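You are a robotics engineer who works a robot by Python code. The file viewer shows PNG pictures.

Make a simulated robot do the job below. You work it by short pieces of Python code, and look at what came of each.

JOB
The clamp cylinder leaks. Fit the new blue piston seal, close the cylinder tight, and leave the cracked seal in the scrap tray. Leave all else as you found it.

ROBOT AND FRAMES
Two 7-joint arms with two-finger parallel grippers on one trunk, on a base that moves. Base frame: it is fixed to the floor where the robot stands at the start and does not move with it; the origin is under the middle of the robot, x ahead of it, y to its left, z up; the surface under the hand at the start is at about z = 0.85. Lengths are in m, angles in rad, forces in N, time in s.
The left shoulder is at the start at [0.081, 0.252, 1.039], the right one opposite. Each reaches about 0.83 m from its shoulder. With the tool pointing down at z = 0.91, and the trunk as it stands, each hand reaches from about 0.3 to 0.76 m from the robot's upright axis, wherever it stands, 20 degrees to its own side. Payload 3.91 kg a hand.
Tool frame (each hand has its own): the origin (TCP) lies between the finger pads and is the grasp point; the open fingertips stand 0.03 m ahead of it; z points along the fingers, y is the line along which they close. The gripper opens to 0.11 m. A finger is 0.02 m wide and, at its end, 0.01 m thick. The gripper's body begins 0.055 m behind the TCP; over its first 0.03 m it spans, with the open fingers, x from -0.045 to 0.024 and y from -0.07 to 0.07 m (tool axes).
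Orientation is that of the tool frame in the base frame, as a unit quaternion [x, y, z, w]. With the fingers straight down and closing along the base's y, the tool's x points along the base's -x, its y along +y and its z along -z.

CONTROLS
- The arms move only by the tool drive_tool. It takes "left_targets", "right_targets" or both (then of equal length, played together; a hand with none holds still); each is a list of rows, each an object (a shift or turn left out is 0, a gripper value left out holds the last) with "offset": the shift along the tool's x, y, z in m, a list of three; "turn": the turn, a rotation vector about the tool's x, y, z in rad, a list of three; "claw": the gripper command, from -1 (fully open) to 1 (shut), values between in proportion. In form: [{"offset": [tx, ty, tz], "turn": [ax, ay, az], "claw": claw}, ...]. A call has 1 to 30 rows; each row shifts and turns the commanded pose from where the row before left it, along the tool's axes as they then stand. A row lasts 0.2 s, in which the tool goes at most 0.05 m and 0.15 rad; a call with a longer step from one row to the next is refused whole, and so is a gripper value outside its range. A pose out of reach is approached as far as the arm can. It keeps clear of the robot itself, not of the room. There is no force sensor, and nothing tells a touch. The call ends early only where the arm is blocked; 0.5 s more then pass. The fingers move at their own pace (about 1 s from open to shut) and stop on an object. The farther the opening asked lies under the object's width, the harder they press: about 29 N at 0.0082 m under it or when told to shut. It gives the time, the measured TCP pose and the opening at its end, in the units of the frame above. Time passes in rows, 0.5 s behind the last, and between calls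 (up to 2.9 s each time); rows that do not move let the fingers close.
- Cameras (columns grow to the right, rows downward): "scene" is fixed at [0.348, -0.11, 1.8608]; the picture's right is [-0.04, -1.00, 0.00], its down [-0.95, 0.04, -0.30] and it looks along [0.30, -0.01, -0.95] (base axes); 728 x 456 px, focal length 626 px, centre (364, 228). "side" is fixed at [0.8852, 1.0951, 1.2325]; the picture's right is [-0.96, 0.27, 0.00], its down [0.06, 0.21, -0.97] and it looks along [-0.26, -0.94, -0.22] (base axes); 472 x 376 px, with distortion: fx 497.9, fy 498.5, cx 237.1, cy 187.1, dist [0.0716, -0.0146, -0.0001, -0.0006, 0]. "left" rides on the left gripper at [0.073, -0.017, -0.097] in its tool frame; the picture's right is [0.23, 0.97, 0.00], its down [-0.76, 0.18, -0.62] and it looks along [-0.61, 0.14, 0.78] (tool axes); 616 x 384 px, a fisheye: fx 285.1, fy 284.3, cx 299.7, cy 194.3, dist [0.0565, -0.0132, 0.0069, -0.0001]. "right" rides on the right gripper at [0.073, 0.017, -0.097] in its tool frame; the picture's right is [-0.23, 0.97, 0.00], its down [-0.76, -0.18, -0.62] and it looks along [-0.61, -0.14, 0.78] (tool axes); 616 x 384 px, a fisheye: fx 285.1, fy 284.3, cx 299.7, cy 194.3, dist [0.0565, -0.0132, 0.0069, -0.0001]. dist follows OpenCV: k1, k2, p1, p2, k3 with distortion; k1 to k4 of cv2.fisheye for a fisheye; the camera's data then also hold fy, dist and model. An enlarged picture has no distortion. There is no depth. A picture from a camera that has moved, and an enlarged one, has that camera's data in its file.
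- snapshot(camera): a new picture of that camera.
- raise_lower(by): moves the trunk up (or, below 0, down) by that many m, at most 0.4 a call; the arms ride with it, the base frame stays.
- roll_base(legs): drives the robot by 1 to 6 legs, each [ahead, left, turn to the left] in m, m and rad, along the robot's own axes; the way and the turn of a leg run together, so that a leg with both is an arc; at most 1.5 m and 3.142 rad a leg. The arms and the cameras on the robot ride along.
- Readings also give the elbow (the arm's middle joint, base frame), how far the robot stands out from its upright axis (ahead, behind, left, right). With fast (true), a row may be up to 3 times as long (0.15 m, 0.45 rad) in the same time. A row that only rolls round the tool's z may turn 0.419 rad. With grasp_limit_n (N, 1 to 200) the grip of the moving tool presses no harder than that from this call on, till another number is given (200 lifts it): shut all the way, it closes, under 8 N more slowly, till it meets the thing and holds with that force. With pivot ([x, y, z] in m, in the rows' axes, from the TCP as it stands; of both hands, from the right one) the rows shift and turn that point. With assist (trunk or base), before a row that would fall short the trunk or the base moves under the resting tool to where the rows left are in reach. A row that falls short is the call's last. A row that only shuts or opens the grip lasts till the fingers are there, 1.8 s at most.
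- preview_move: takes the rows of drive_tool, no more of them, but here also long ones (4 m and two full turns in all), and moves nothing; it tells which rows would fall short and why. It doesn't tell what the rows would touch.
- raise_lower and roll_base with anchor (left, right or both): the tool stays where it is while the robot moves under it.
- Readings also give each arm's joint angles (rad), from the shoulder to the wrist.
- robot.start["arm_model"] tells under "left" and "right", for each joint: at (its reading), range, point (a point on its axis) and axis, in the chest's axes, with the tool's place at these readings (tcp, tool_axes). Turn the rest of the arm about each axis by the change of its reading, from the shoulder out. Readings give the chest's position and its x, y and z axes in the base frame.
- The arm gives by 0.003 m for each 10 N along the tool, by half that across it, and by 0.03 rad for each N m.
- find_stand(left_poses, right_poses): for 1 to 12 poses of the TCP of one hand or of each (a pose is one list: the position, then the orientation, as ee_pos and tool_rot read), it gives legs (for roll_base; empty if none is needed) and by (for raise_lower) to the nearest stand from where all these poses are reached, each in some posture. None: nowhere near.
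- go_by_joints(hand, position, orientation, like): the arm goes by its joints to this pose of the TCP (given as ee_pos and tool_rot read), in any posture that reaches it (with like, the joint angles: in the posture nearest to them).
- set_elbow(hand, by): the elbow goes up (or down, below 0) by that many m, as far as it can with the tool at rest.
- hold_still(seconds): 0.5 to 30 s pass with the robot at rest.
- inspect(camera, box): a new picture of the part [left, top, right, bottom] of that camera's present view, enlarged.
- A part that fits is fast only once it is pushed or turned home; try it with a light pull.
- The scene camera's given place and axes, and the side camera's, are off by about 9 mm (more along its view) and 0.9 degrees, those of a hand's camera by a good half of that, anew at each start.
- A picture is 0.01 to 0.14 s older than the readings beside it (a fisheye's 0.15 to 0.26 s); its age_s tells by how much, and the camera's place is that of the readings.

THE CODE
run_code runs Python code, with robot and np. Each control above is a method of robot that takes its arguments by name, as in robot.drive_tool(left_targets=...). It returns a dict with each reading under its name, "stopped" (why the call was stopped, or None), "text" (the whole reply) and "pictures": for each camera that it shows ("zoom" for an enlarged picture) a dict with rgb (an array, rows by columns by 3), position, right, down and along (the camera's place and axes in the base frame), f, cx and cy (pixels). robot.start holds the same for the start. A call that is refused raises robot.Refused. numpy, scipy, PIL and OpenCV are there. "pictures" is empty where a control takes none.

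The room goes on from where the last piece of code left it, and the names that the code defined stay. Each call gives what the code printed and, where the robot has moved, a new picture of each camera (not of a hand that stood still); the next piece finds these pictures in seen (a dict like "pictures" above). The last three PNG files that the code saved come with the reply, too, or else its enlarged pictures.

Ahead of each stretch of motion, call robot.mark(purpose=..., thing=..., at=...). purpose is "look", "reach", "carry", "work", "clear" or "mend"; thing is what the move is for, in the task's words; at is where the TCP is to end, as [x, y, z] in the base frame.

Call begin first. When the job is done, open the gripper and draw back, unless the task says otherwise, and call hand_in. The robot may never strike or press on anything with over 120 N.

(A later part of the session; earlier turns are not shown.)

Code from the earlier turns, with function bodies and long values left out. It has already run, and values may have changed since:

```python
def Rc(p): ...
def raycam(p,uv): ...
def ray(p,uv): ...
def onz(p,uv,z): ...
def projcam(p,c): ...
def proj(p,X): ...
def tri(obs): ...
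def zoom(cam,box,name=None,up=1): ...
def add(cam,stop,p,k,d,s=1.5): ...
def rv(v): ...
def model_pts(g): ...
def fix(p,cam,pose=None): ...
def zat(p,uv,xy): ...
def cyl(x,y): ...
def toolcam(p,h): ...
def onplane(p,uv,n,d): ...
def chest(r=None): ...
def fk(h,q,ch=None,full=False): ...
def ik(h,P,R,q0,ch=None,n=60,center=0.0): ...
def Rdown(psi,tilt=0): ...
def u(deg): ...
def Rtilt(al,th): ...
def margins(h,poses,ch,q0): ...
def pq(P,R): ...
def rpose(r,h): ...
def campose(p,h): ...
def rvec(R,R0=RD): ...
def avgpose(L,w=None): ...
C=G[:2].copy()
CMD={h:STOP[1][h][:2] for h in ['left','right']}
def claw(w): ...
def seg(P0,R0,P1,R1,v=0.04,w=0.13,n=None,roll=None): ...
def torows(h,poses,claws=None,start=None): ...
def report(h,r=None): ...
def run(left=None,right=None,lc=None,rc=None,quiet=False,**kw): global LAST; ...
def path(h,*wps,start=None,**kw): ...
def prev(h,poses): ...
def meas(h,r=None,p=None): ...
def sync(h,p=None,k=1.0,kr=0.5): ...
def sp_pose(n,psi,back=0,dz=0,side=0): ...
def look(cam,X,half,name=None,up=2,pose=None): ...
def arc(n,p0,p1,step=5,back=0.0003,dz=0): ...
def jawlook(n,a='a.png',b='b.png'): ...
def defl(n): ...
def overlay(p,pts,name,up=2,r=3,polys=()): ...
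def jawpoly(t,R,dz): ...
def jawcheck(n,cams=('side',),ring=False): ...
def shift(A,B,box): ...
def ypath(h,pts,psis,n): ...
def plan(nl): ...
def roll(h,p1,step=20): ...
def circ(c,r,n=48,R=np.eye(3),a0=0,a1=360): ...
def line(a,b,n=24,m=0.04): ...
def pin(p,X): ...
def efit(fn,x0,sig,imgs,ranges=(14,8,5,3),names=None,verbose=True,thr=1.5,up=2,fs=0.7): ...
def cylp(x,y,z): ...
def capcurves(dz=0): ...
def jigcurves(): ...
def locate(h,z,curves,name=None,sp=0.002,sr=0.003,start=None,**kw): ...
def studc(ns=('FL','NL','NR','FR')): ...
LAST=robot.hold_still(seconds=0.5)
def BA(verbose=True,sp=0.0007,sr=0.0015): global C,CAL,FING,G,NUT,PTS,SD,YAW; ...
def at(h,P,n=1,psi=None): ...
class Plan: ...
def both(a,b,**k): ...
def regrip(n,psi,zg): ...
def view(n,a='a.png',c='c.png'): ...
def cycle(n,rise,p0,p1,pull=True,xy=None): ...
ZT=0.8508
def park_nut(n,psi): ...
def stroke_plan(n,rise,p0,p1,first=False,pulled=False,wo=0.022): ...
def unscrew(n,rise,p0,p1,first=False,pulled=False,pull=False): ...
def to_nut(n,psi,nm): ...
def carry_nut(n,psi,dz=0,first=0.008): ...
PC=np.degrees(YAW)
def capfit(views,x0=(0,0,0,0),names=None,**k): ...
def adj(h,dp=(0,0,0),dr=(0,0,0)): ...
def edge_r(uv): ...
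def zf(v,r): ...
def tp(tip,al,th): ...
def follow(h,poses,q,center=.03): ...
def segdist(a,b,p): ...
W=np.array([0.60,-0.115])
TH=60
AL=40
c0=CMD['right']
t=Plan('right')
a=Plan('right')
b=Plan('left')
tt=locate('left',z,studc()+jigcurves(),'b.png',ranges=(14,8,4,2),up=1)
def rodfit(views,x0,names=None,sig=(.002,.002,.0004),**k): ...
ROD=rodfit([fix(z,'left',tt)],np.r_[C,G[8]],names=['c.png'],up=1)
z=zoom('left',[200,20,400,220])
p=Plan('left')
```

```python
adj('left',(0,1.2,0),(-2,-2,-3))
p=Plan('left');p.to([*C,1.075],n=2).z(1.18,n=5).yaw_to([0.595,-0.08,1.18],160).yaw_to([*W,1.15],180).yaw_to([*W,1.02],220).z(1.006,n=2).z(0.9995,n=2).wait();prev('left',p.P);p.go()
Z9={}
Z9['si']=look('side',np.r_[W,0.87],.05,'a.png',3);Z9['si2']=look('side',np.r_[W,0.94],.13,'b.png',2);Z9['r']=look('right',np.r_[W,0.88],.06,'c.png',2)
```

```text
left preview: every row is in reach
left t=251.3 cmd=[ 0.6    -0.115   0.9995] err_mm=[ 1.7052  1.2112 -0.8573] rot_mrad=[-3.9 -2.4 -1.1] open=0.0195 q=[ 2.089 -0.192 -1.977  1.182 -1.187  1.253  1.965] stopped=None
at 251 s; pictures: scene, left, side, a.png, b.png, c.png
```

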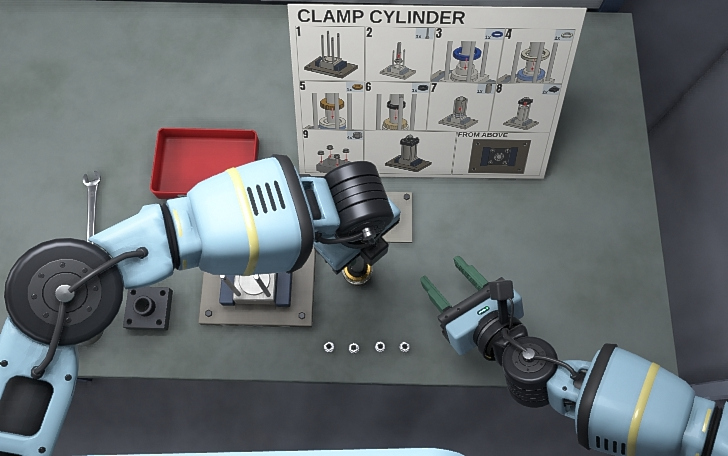

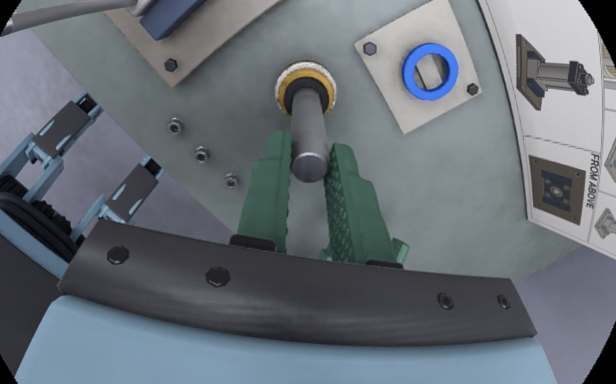

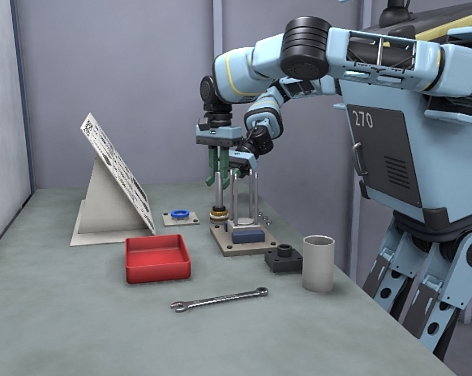

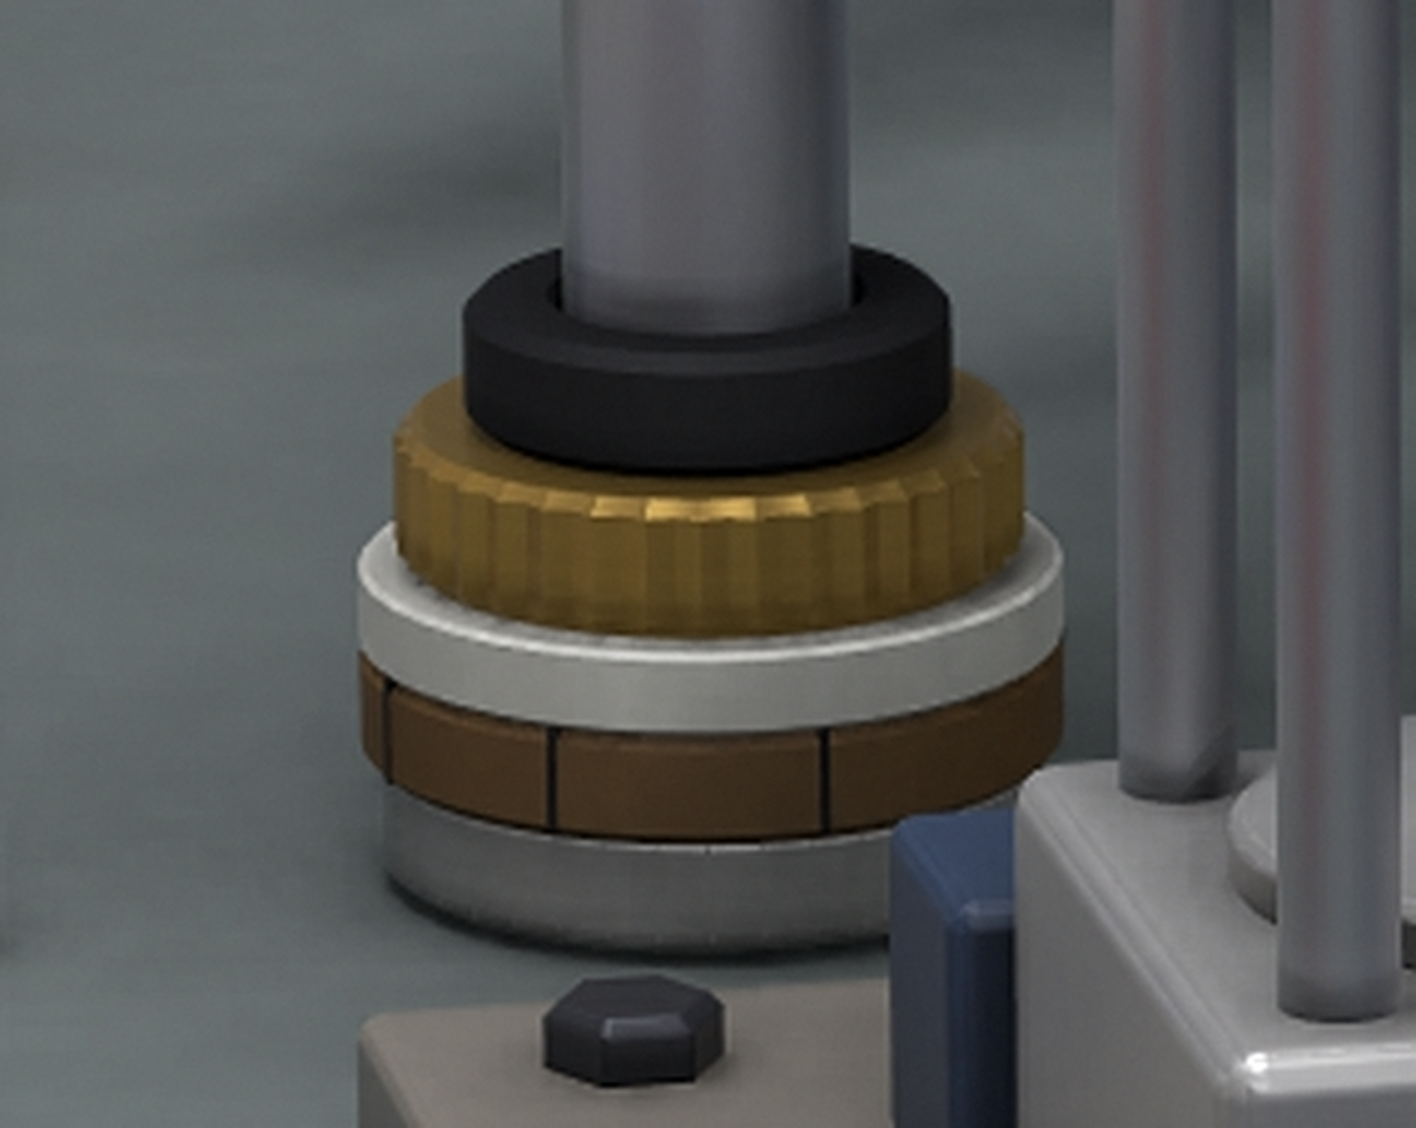

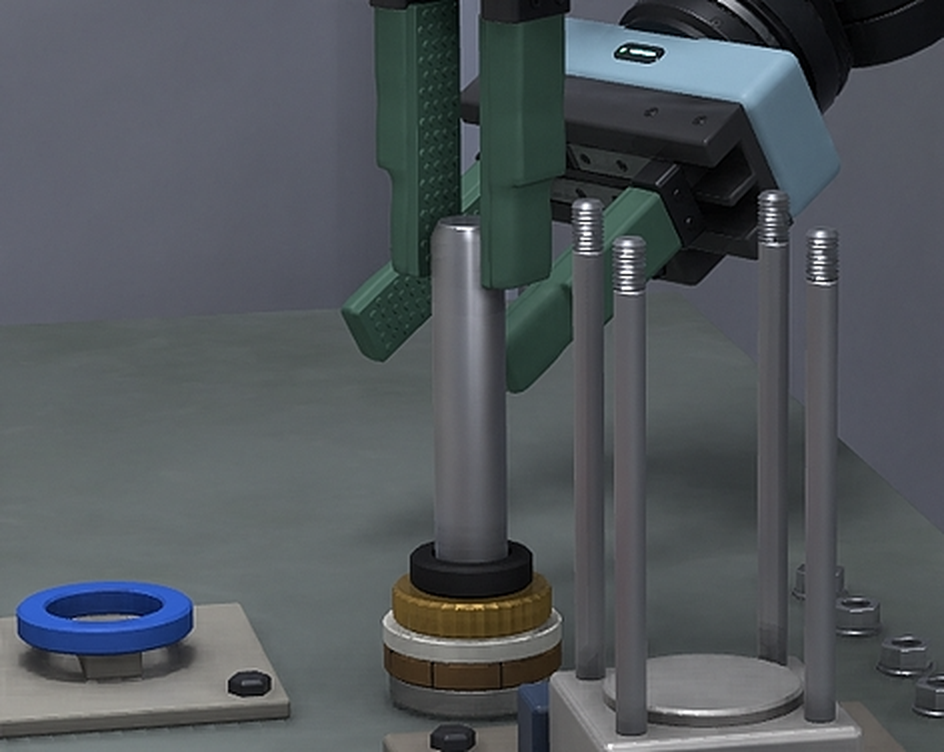

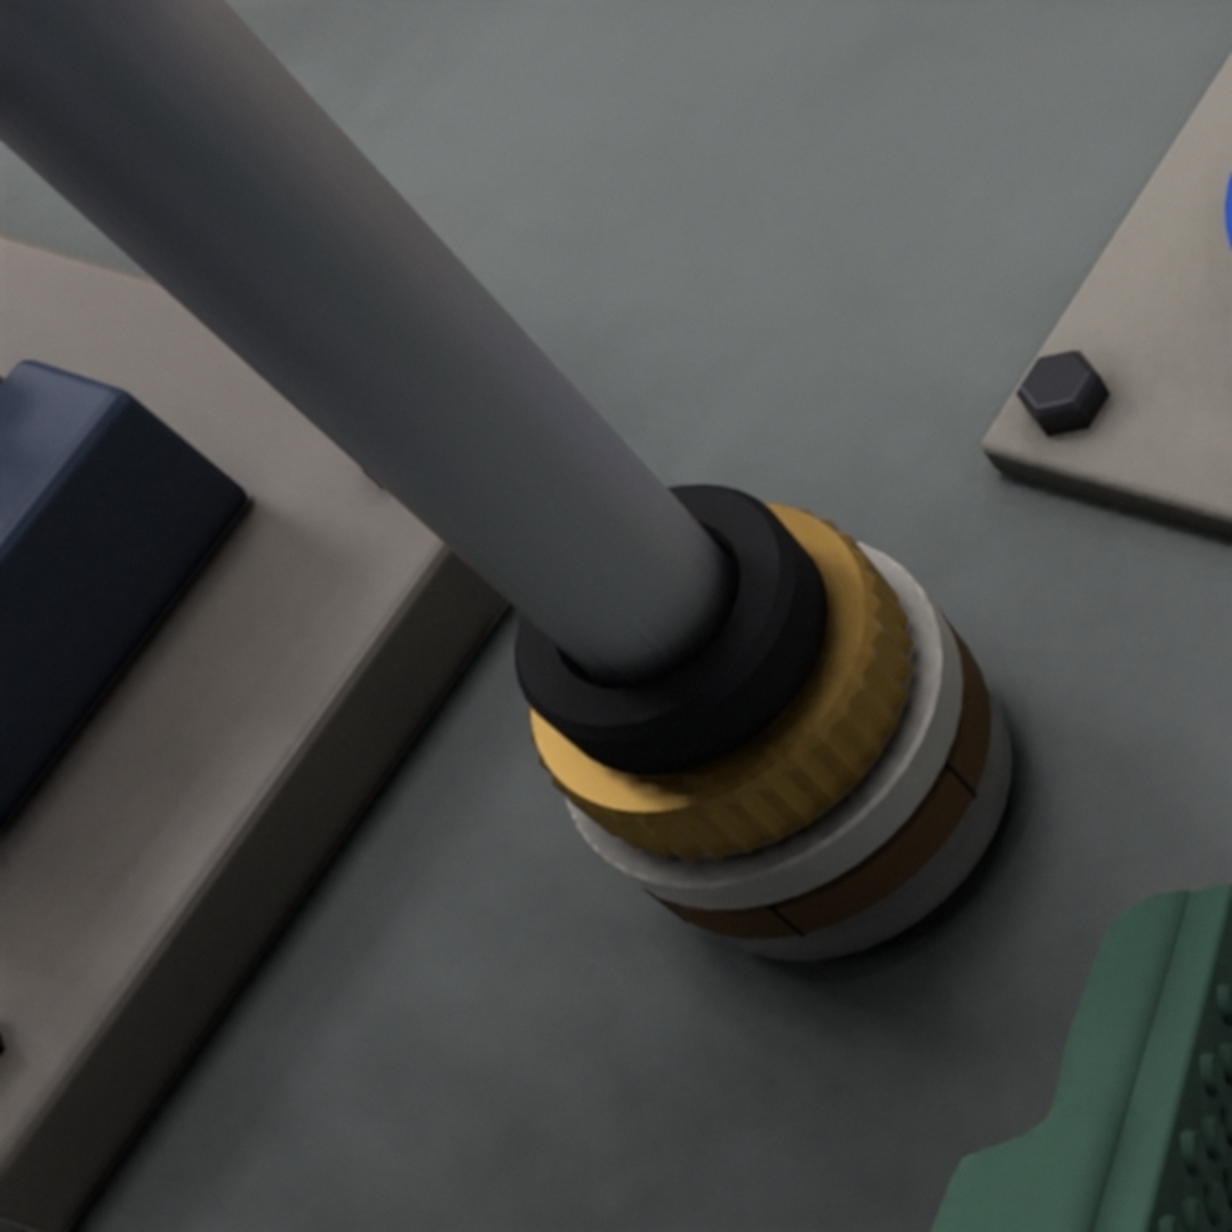

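```python
def sil(p,xy,r,z0,z1,n=12,sides=(1,-1)):
    d=np.array(xy)-p['position'][:2];D=np.linalg.norm(d);d/=D;nn=np.array([-d[1],d[0]]);s=r/D;out=[]
    for k in sides:
        q=np.array(xy)+r*(k*nn*np.sqrt(1-s*s)-d*s);out.append(line([*q,z0],[*q,z1],n))
    return out
def front(p,xy,r,z,half=75,n=24):
    d=p['position'][:2]-np.array(xy);a=np.degrees(np.arctan2(d[1],d[0]));return circ([*xy,z],r,n,a0=a-half,a1=a+half)
def piscurves(p,x,level=4,cam=None):
    xy=x[:2];z=x[2];cs=sil(p,xy,.010,z+.045,z+.075,16)
    if level>=1: cs+=[front(p,xy,.02455,z+.0083)]
    if level>=2: cs+=[front(p,xy,.02455,z+.0163)]
    if level>=4: cs+=[front(p,xy,.017,z+.033,80)]
    return cs
def pisfit(views,x0,level=4,names=None,sig=(.003,.003,.001),**k):
    return efit(lambda x:[(p,piscurves(p,x,level)) for p in views],x0,sig,views,names=names,**k)
vs=[fix(Z9['si'],'side'),fix(look('scene',np.r_[W,0.88],.06),'scene')]
PIS=pisfit(vs,np.r_[W,ZT],names=['a.png','b.png']);print(PIS)
tt=locate('right',Z9['r'],piscurves(fix(Z9['r'],'right'),PIS),'c.png',up=1,ranges=(20,10,5,3))
```

```text
efit inliers 154 of 185 / 208
[ 0.6019 -0.1134  0.8507]
efit inliers 83 of 103 / 104
right vision-cmd mm [-0.4737 -1.5183 -0.7238] mrad [-1.0735  3.0633 -3.1706]  vision-reading mm [-1.2534 -1.1011  0.6107]
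at 251 s; pictures: a.png, b.png, c.png
```

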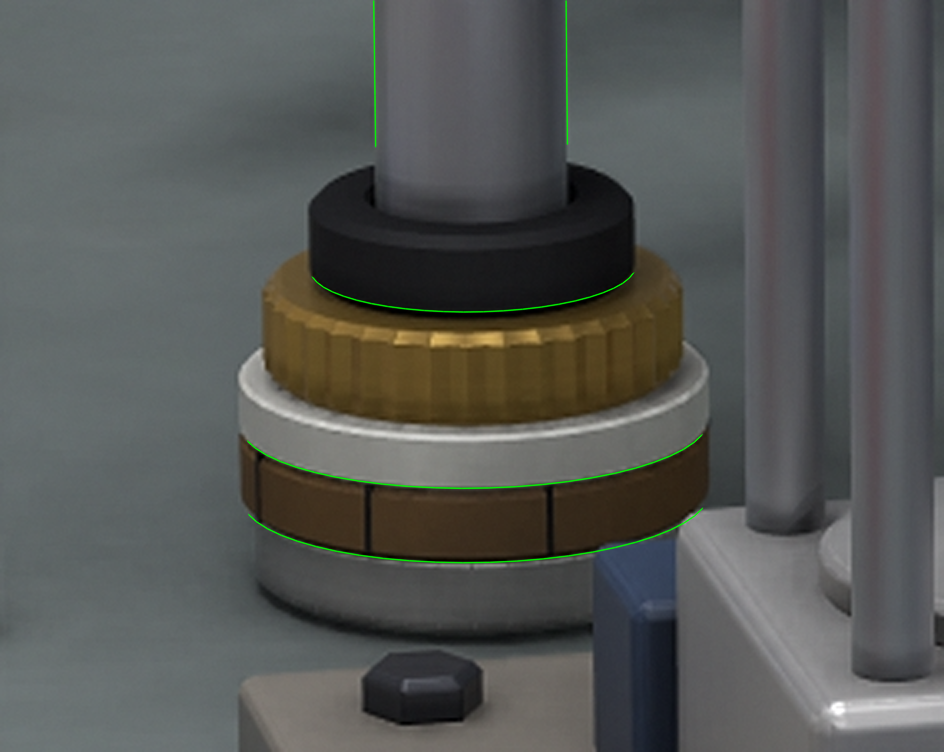

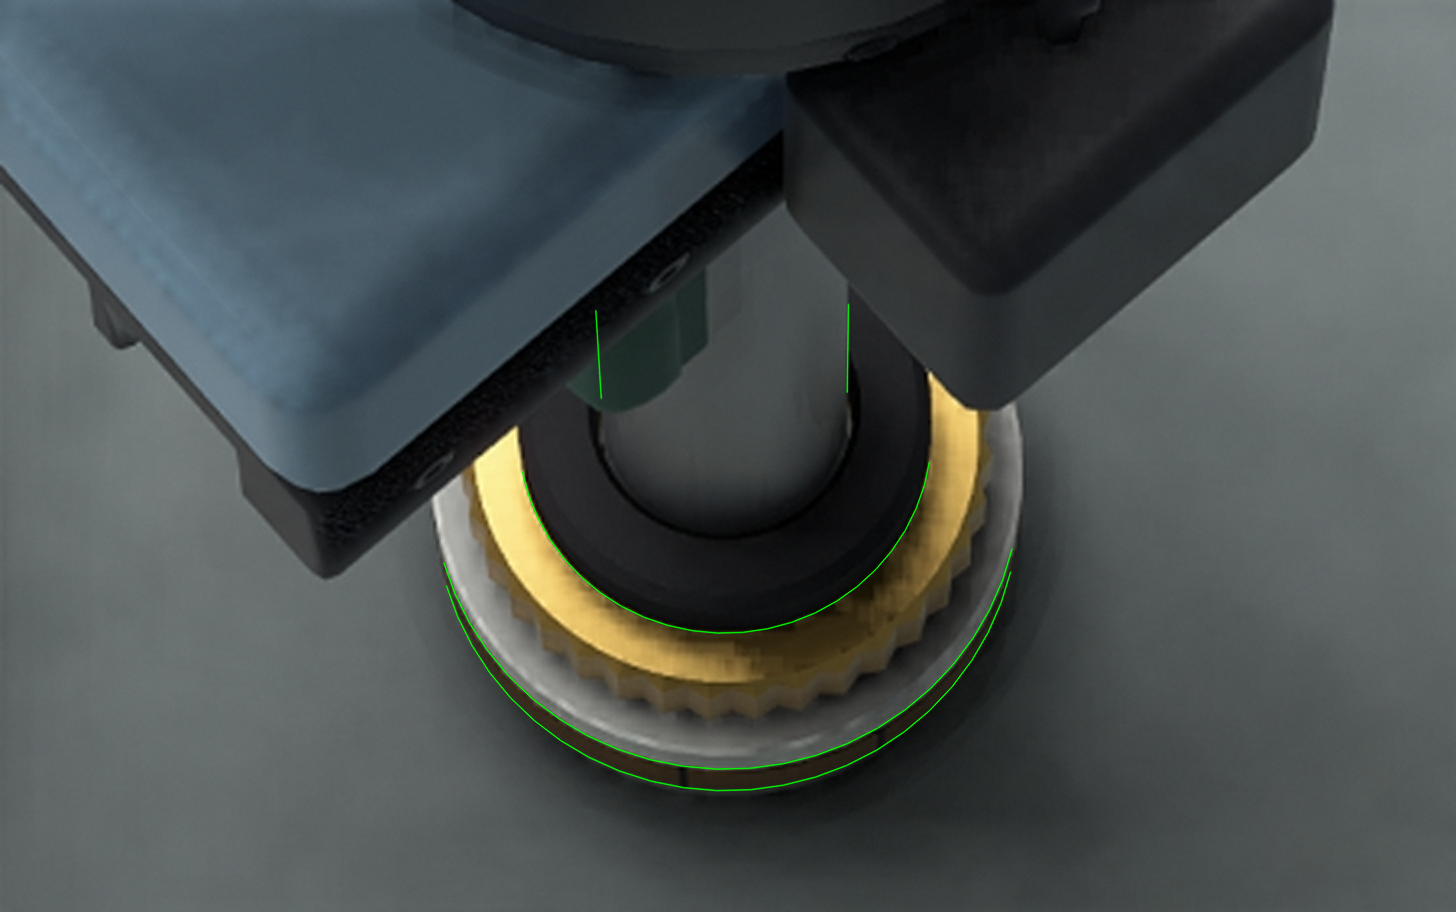

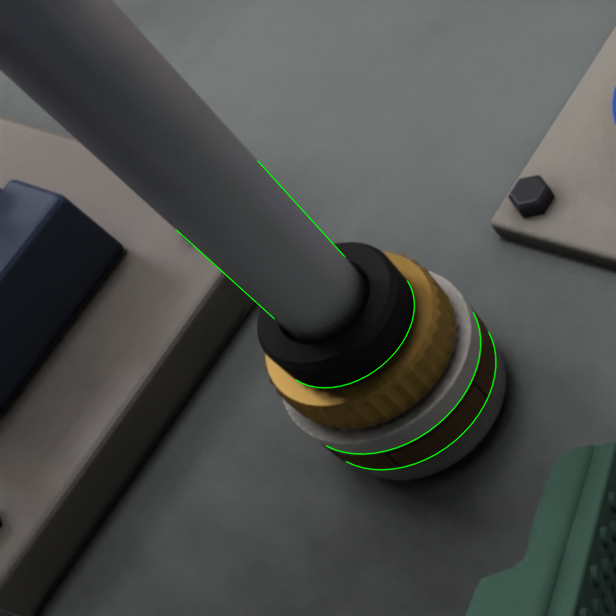

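```python
def rp(xy,zL,al=None,th=None,s=0.002):
    al=AL if al is None else al;th=TH if th is None else th
    R=Rtilt(al,th);L=np.r_[np.array(xy[:2])+s*u(al),zL];return L+0.0097*R[:,0]-0.03*R[:,2],R
def padpoly(t,R,op,sy,y=0.0008):
    return [t+R@[x,sy*(op/2+y),z] for x,z in [(-.0097,.005),(-.0097,.03),(.0097,.03),(.0097,.005)]]
def Lpt(t,R): return t+R@[-.0097,0,.03]
HB=dict(black=.0322,brass=.0222,white=.0162,seal=.0082)
adj('right',(-0.3,-0.5,-0.3))
robot.mark(purpose='reach',thing='black ring',at=[float(x) for x in rp(PIS,ZT+.0334)[0]])
p=Plan('right');p.to(*rp(PIS[:2]+[-.04,-.055],ZT+.045,37)).to(*rp(PIS,ZT+.038,s=-.025),n=2).to(*rp(PIS,ZT+.0365),n=2).wait();p.go()
def ringlook(level=4,pose=None,half=.06,zc=None,up=2):
    zc=Lpt(*CMD['right'])[2] if zc is None else zc
    zr=zoom('right',[215,60,395,240]);tt=locate('right',zr,piscurves(fix(zr,'right'),PIS,level),'a.png',up=up,ranges=(14,8,4,2))
    zs=fix(look('side',np.r_[PIS[:2],zc+.005],half),'side');op=LAST['right_opening']
    overlay(zs,[],'b.png',3,polys=[padpoly(*tt,op,1),padpoly(*tt,op,-1)]+piscurves(zs,PIS,level))
    L=Lpt(*tt);print('L h mm',(L[2]-ZT)*1e3,'s',(L[:2]-PIS[:2])@u(AL)*1e3,'left',(L[:2]-PIS[:2])@u(AL+90)*1e3)
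    return tt,zr,zs
tt,zr,zs=ringlook()
```

```text
right t=253.0 cmd=[ 0.5872 -0.1257  0.9107] err_mm=[ 0.1791  0.0239 -0.4491] rot_mrad=[-1.7  1.  -1. ] open=0.0502 q=[ 1.648  0.895 -2.032  2.152 -0.201 -0.63  -1.546] stopped=None
efit inliers 84 of 92 / 104
right vision-cmd mm [-1.0484 -0.4424 -0.582 ] mrad [ 1.8669  0.097  -0.4813]  vision-reading mm [-1.1206  0.1809  0.0267]
L h mm 35.941793843974665 s 0.938873514030278 left 0.35973501387804846
at 253 s; pictures: scene, right, side, a.png, b.png
```

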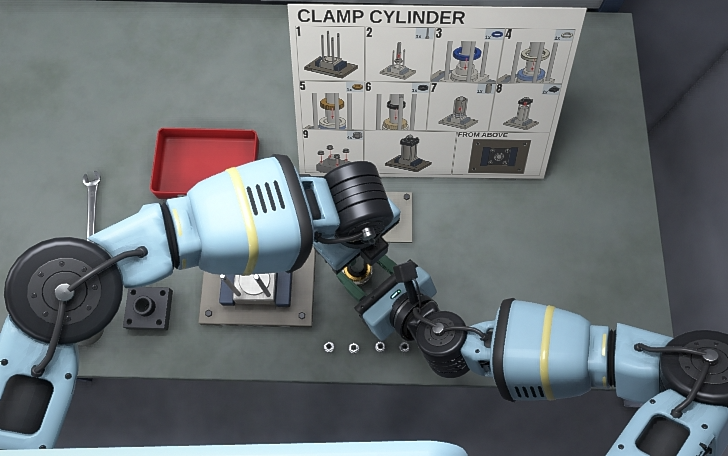

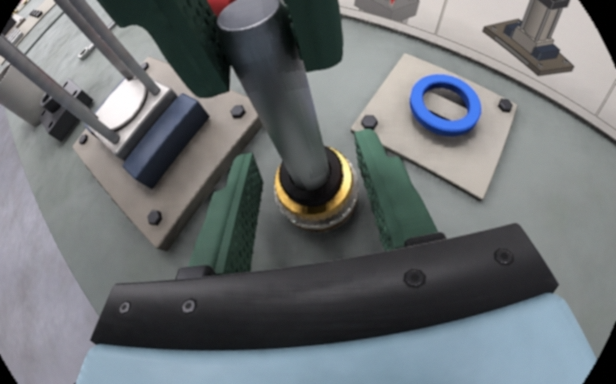

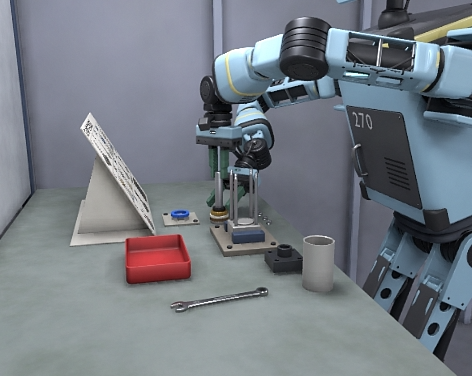

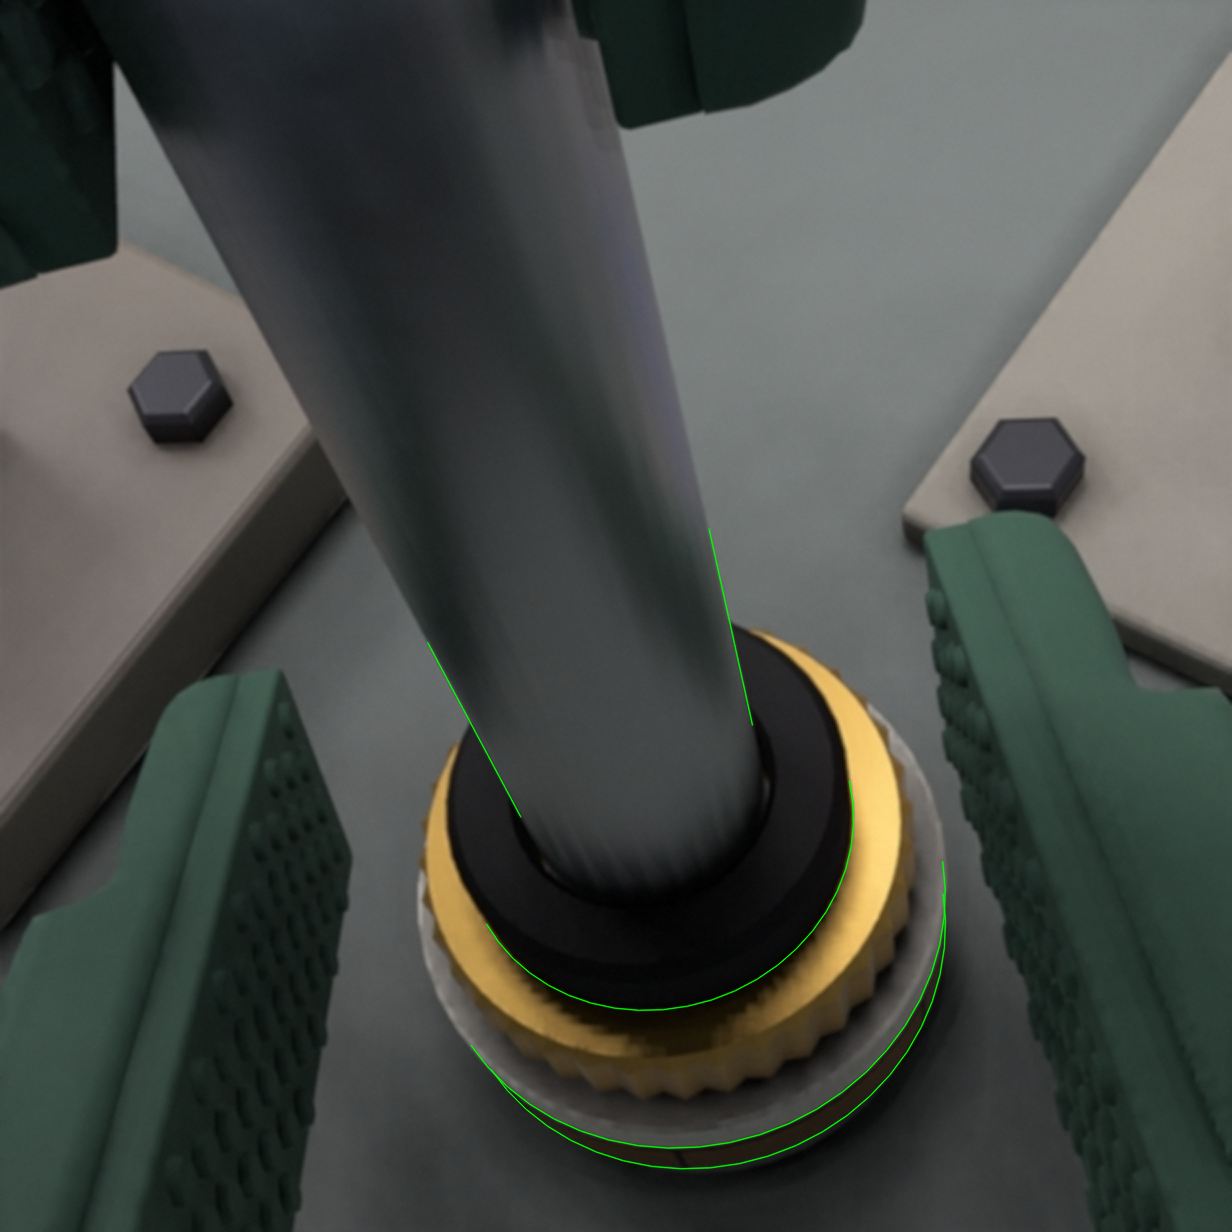

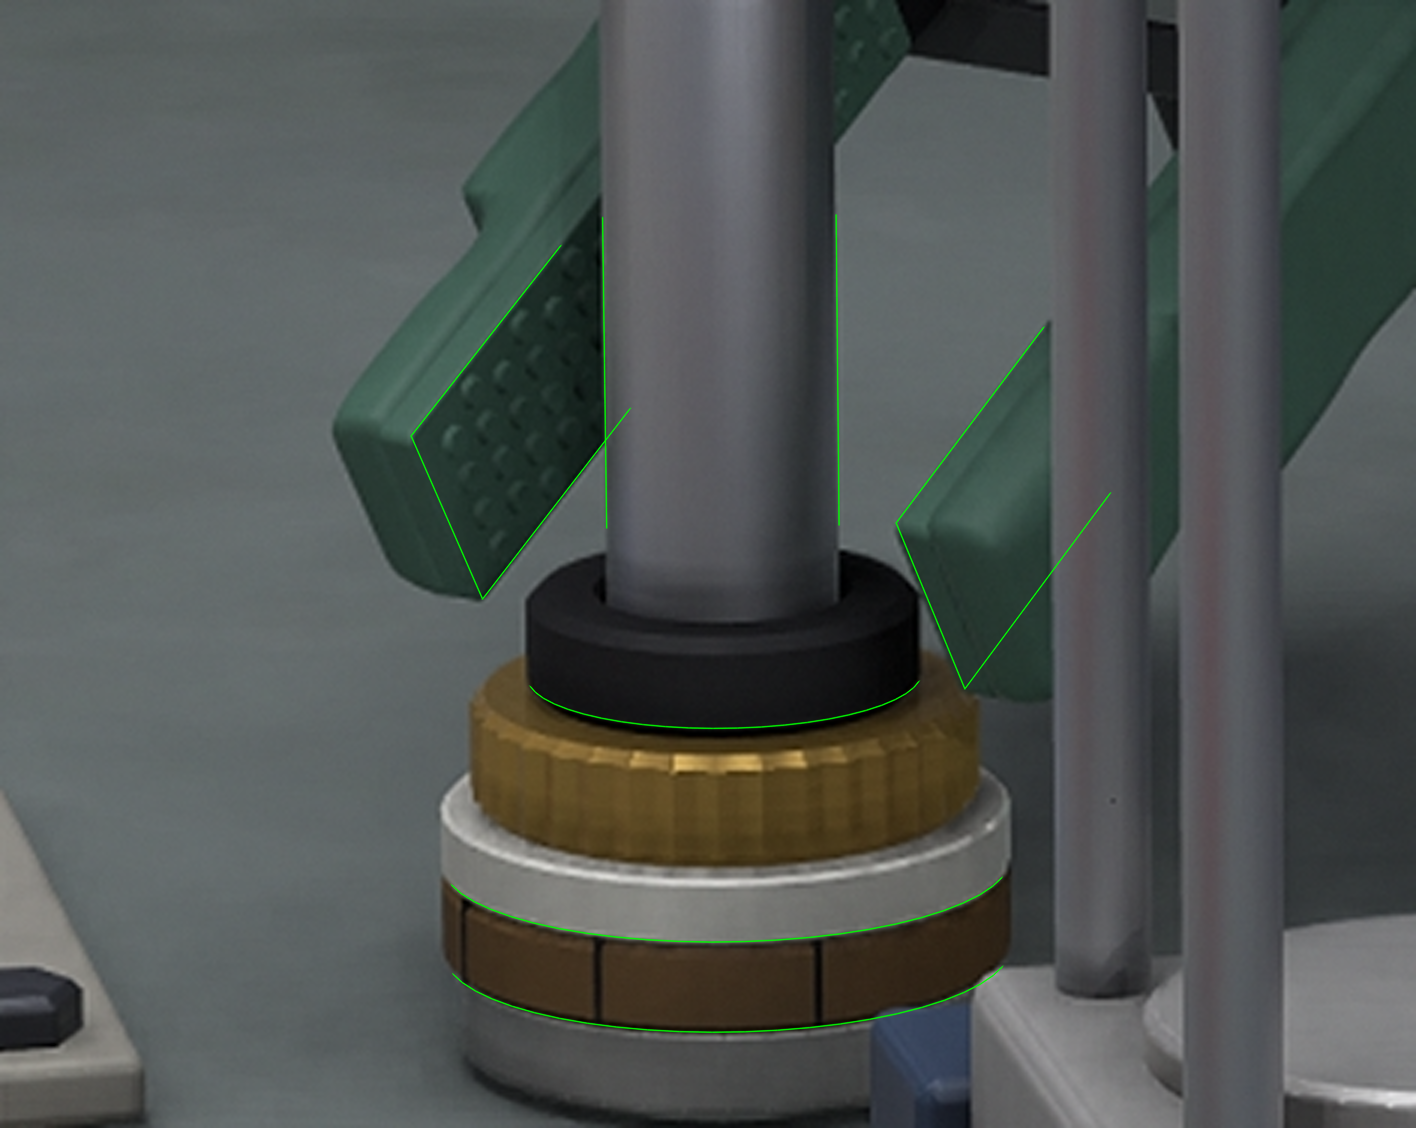

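```python
adj('right',(-1.0,-0.4,-0.6))
p=Plan('right');p.to(*rp(PIS,ZT+.0334),n=1).grip(1);p.go()
tt,zr,zs=ringlook(up=1)
robot.mark(purpose='carry',thing='black ring to the bench',at=[float(x) for x in rp([.6,-.385],ZT+.001,15)[0]])
p=Plan('right');p.up(0.01,n=3).wait();p.go();report('left')
look('side',np.r_[PIS[:2],.89],.06,'c.png',2);
```

```text
right t=253.8 cmd=[ 0.5872 -0.1257  0.9076] err_mm=[0.3315 0.7421 1.2365] rot_mrad=[-1.5  0.8 -1.1] open=0.0331 q=[ 1.641  0.89  -2.028  2.142 -0.208 -0.627 -1.541] stopped=None
efit inliers 55 of 71 / 104
right vision-cmd mm [ 0.4139 -0.2972  1.4134] mrad [ 0.9465  1.8752 -1.3636]  vision-reading mm [-0.182  -1.1211  0.9655]
L h mm 34.79589909991687 s 2.1066696037418953 left -0.47733890487802466
right t=254.7 cmd=[ 0.5872 -0.1257  0.9176] err_mm=[ 0.9008 -0.2487  0.5119] rot_mrad=[-1.   0.6 -3.3] open=0.0331 q=[ 1.672  0.899 -2.035  2.164 -0.173 -0.632 -1.559] stopped=None
left t=254.7 cmd=[ 0.6    -0.115   0.9995] err_mm=[ 1.5168  1.2647 -0.6137] rot_mrad=[-3.8 -2.5 -0.9] open=0.0195 q=[ 2.103 -0.188 -1.972  1.19  -1.187  1.257  1.97 ] stopped=None
at 255 s; pictures: scene, right, side, a.png, b.png, c.png
```

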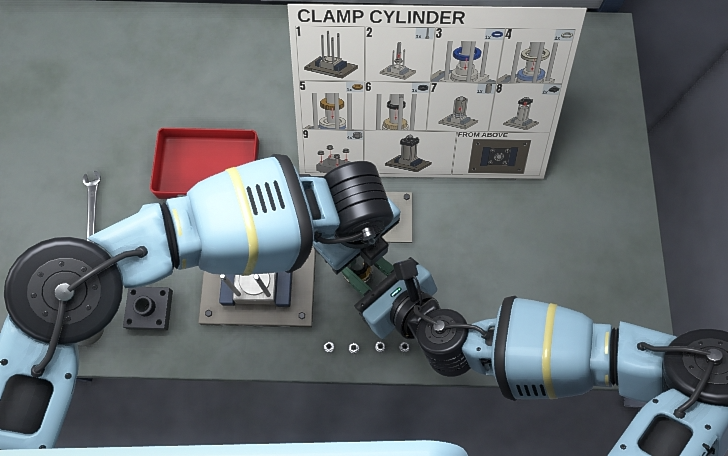

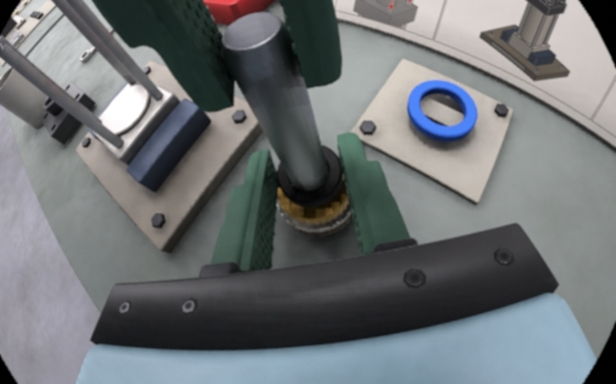

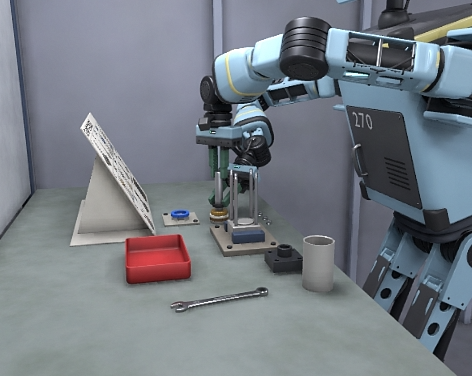

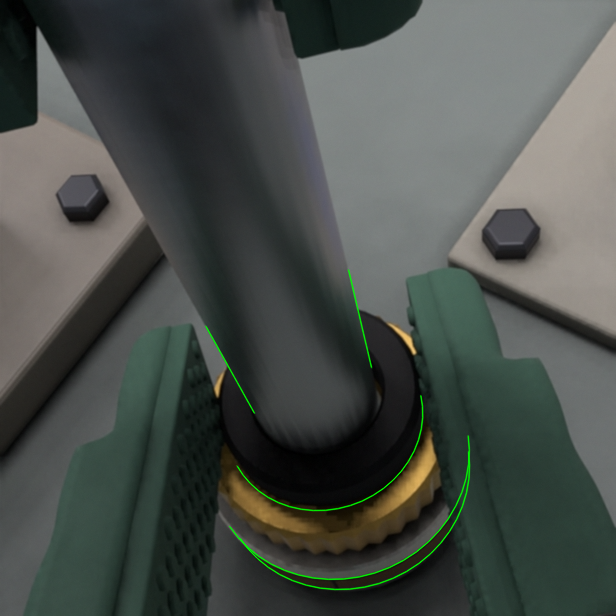

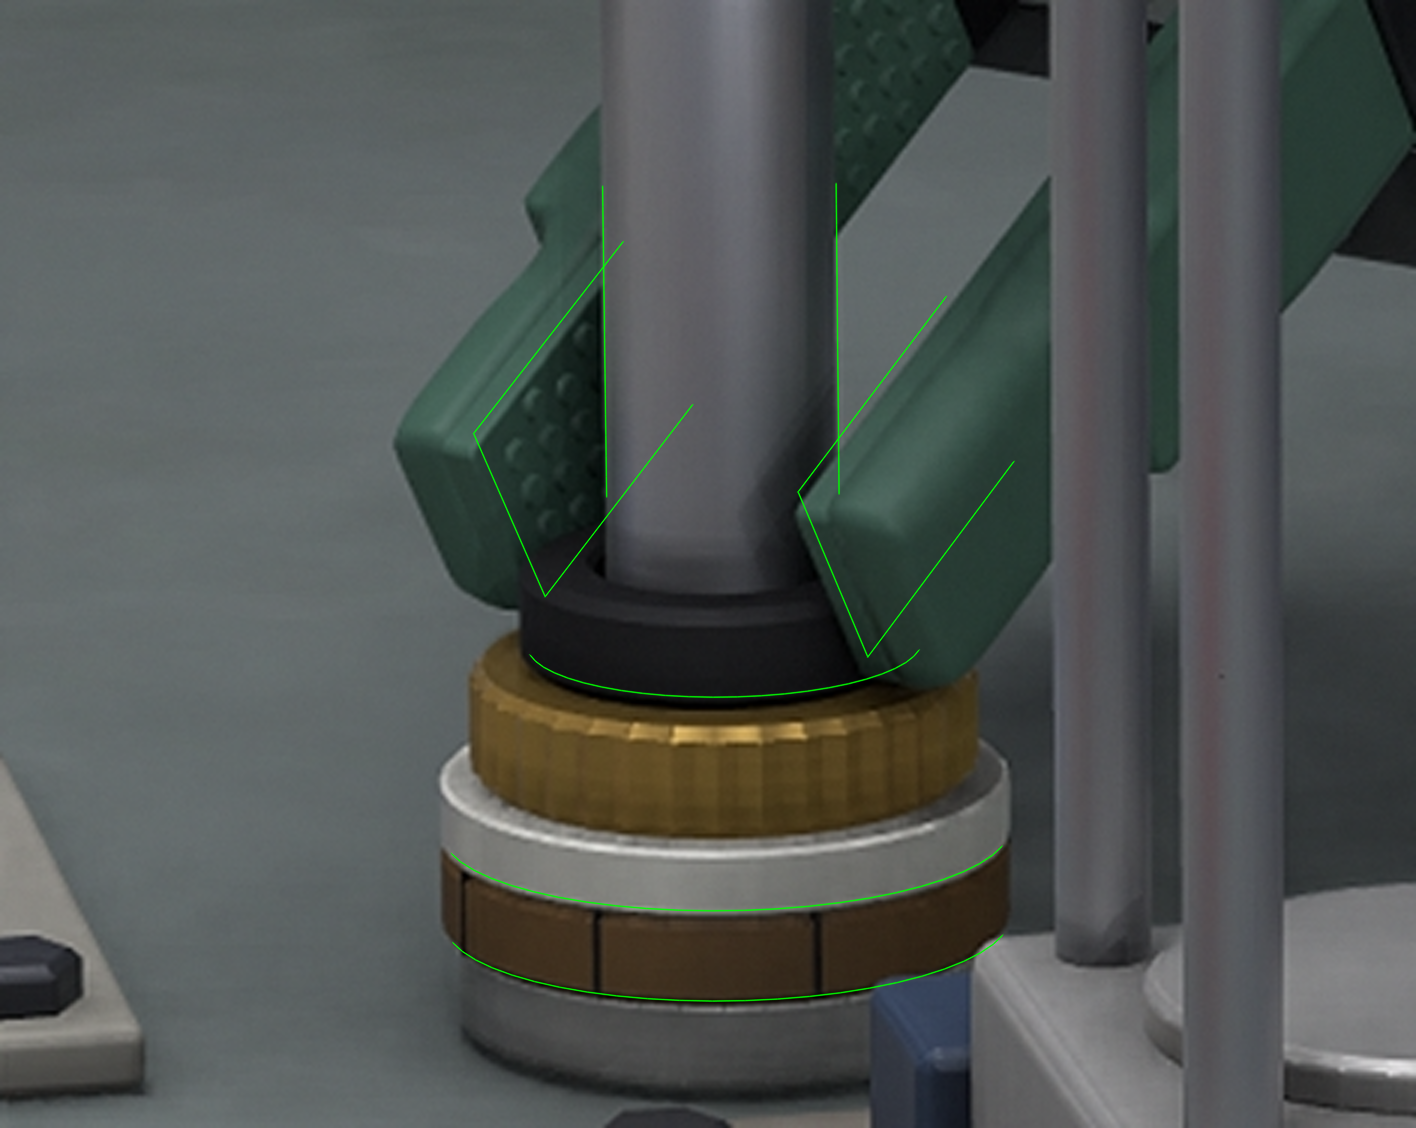

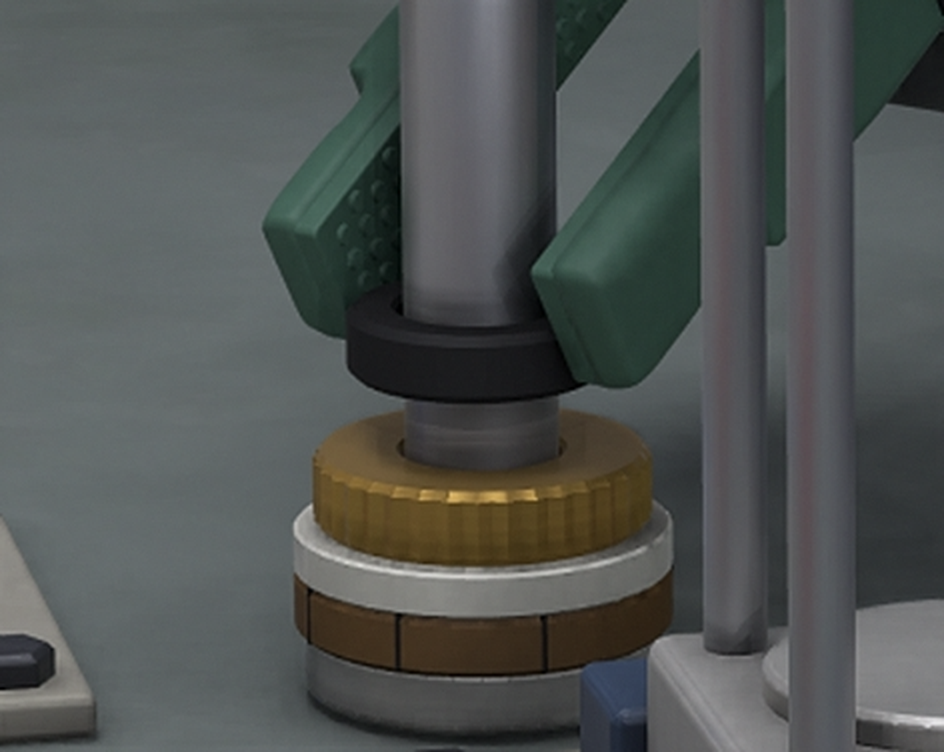

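```python
KP=dict(black=np.array([0.60,-0.385]),brass=np.array([0.60,-0.31]),white=np.array([0.60,-0.235]));AP=15
LWAIT=[0.635,-0.005,1.075]
def left_away(psi=None):
    b=Plan('left');b.grip(claw(0.036)).up(0.03,n=1).yaw_to([0.612,-0.085,1.065],b.psi if psi is None else (b.psi+psi)/2).yaw_to(LWAIT,b.psi if psi is None else psi);return b
robot.mark(purpose='clear',thing='piston rod',at=LWAIT)
left_away().go()
robot.mark(purpose='carry',thing='black ring to the bench',at=[float(x) for x in rp(KP['black'],ZT+.001,AP)[0]])
p=Plan('right');p.to(*rp(PIS,ZT+.06),n=2).to(*rp(PIS,ZT+.147),n=4);p.go()
look('side',np.r_[PIS[:2],.94],.14,'c.png',2)
p=Plan('right');p.to(*rp([0.612,-0.19],ZT+.145,35)).to(*rp(KP['black']+[0,.02],ZT+.05,AP)).to(*rp(KP['black'],ZT+.012,AP),n=2).to(*rp(KP['black'],ZT+.003,AP),n=2).wait();p.go()
look('side',np.r_[KP['black'],.86],.06,'a.png',2);zoom('right',[215,60,395,240],'b.png',1);
```

```text
left t=256.8 cmd=[ 0.635 -0.005  1.075] err_mm=[ 0.4989  0.2449 -2.1602] rot_mrad=[ 2.9 -4.1 -3.1] open=0.0364 q=[ 2.236  0.108 -1.943  1.375 -1.148  1.342  1.847] stopped=None
right t=258.5 cmd=[ 0.5872 -0.1257  1.0212] err_mm=[2.0667 2.2396 0.4201] rot_mrad=[-1.4 -0.1 -1.5] open=0.0331 q=[ 2.014  0.941 -2.093  2.327  0.183 -0.658 -1.67 ] stopped=None
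right t=261.0 cmd=[ 0.5815 -0.39    0.8772] err_mm=[ 1.6256  1.7143 -0.725 ] rot_mrad=[3.2 1.7 1.7] open=0.0331 q=[ 1.613  1.396 -2.119  2.011 -0.665 -0.461 -1.061] stopped=None
at 261 s; pictures: scene, right, left, side, c.png, a.png, b.png
```

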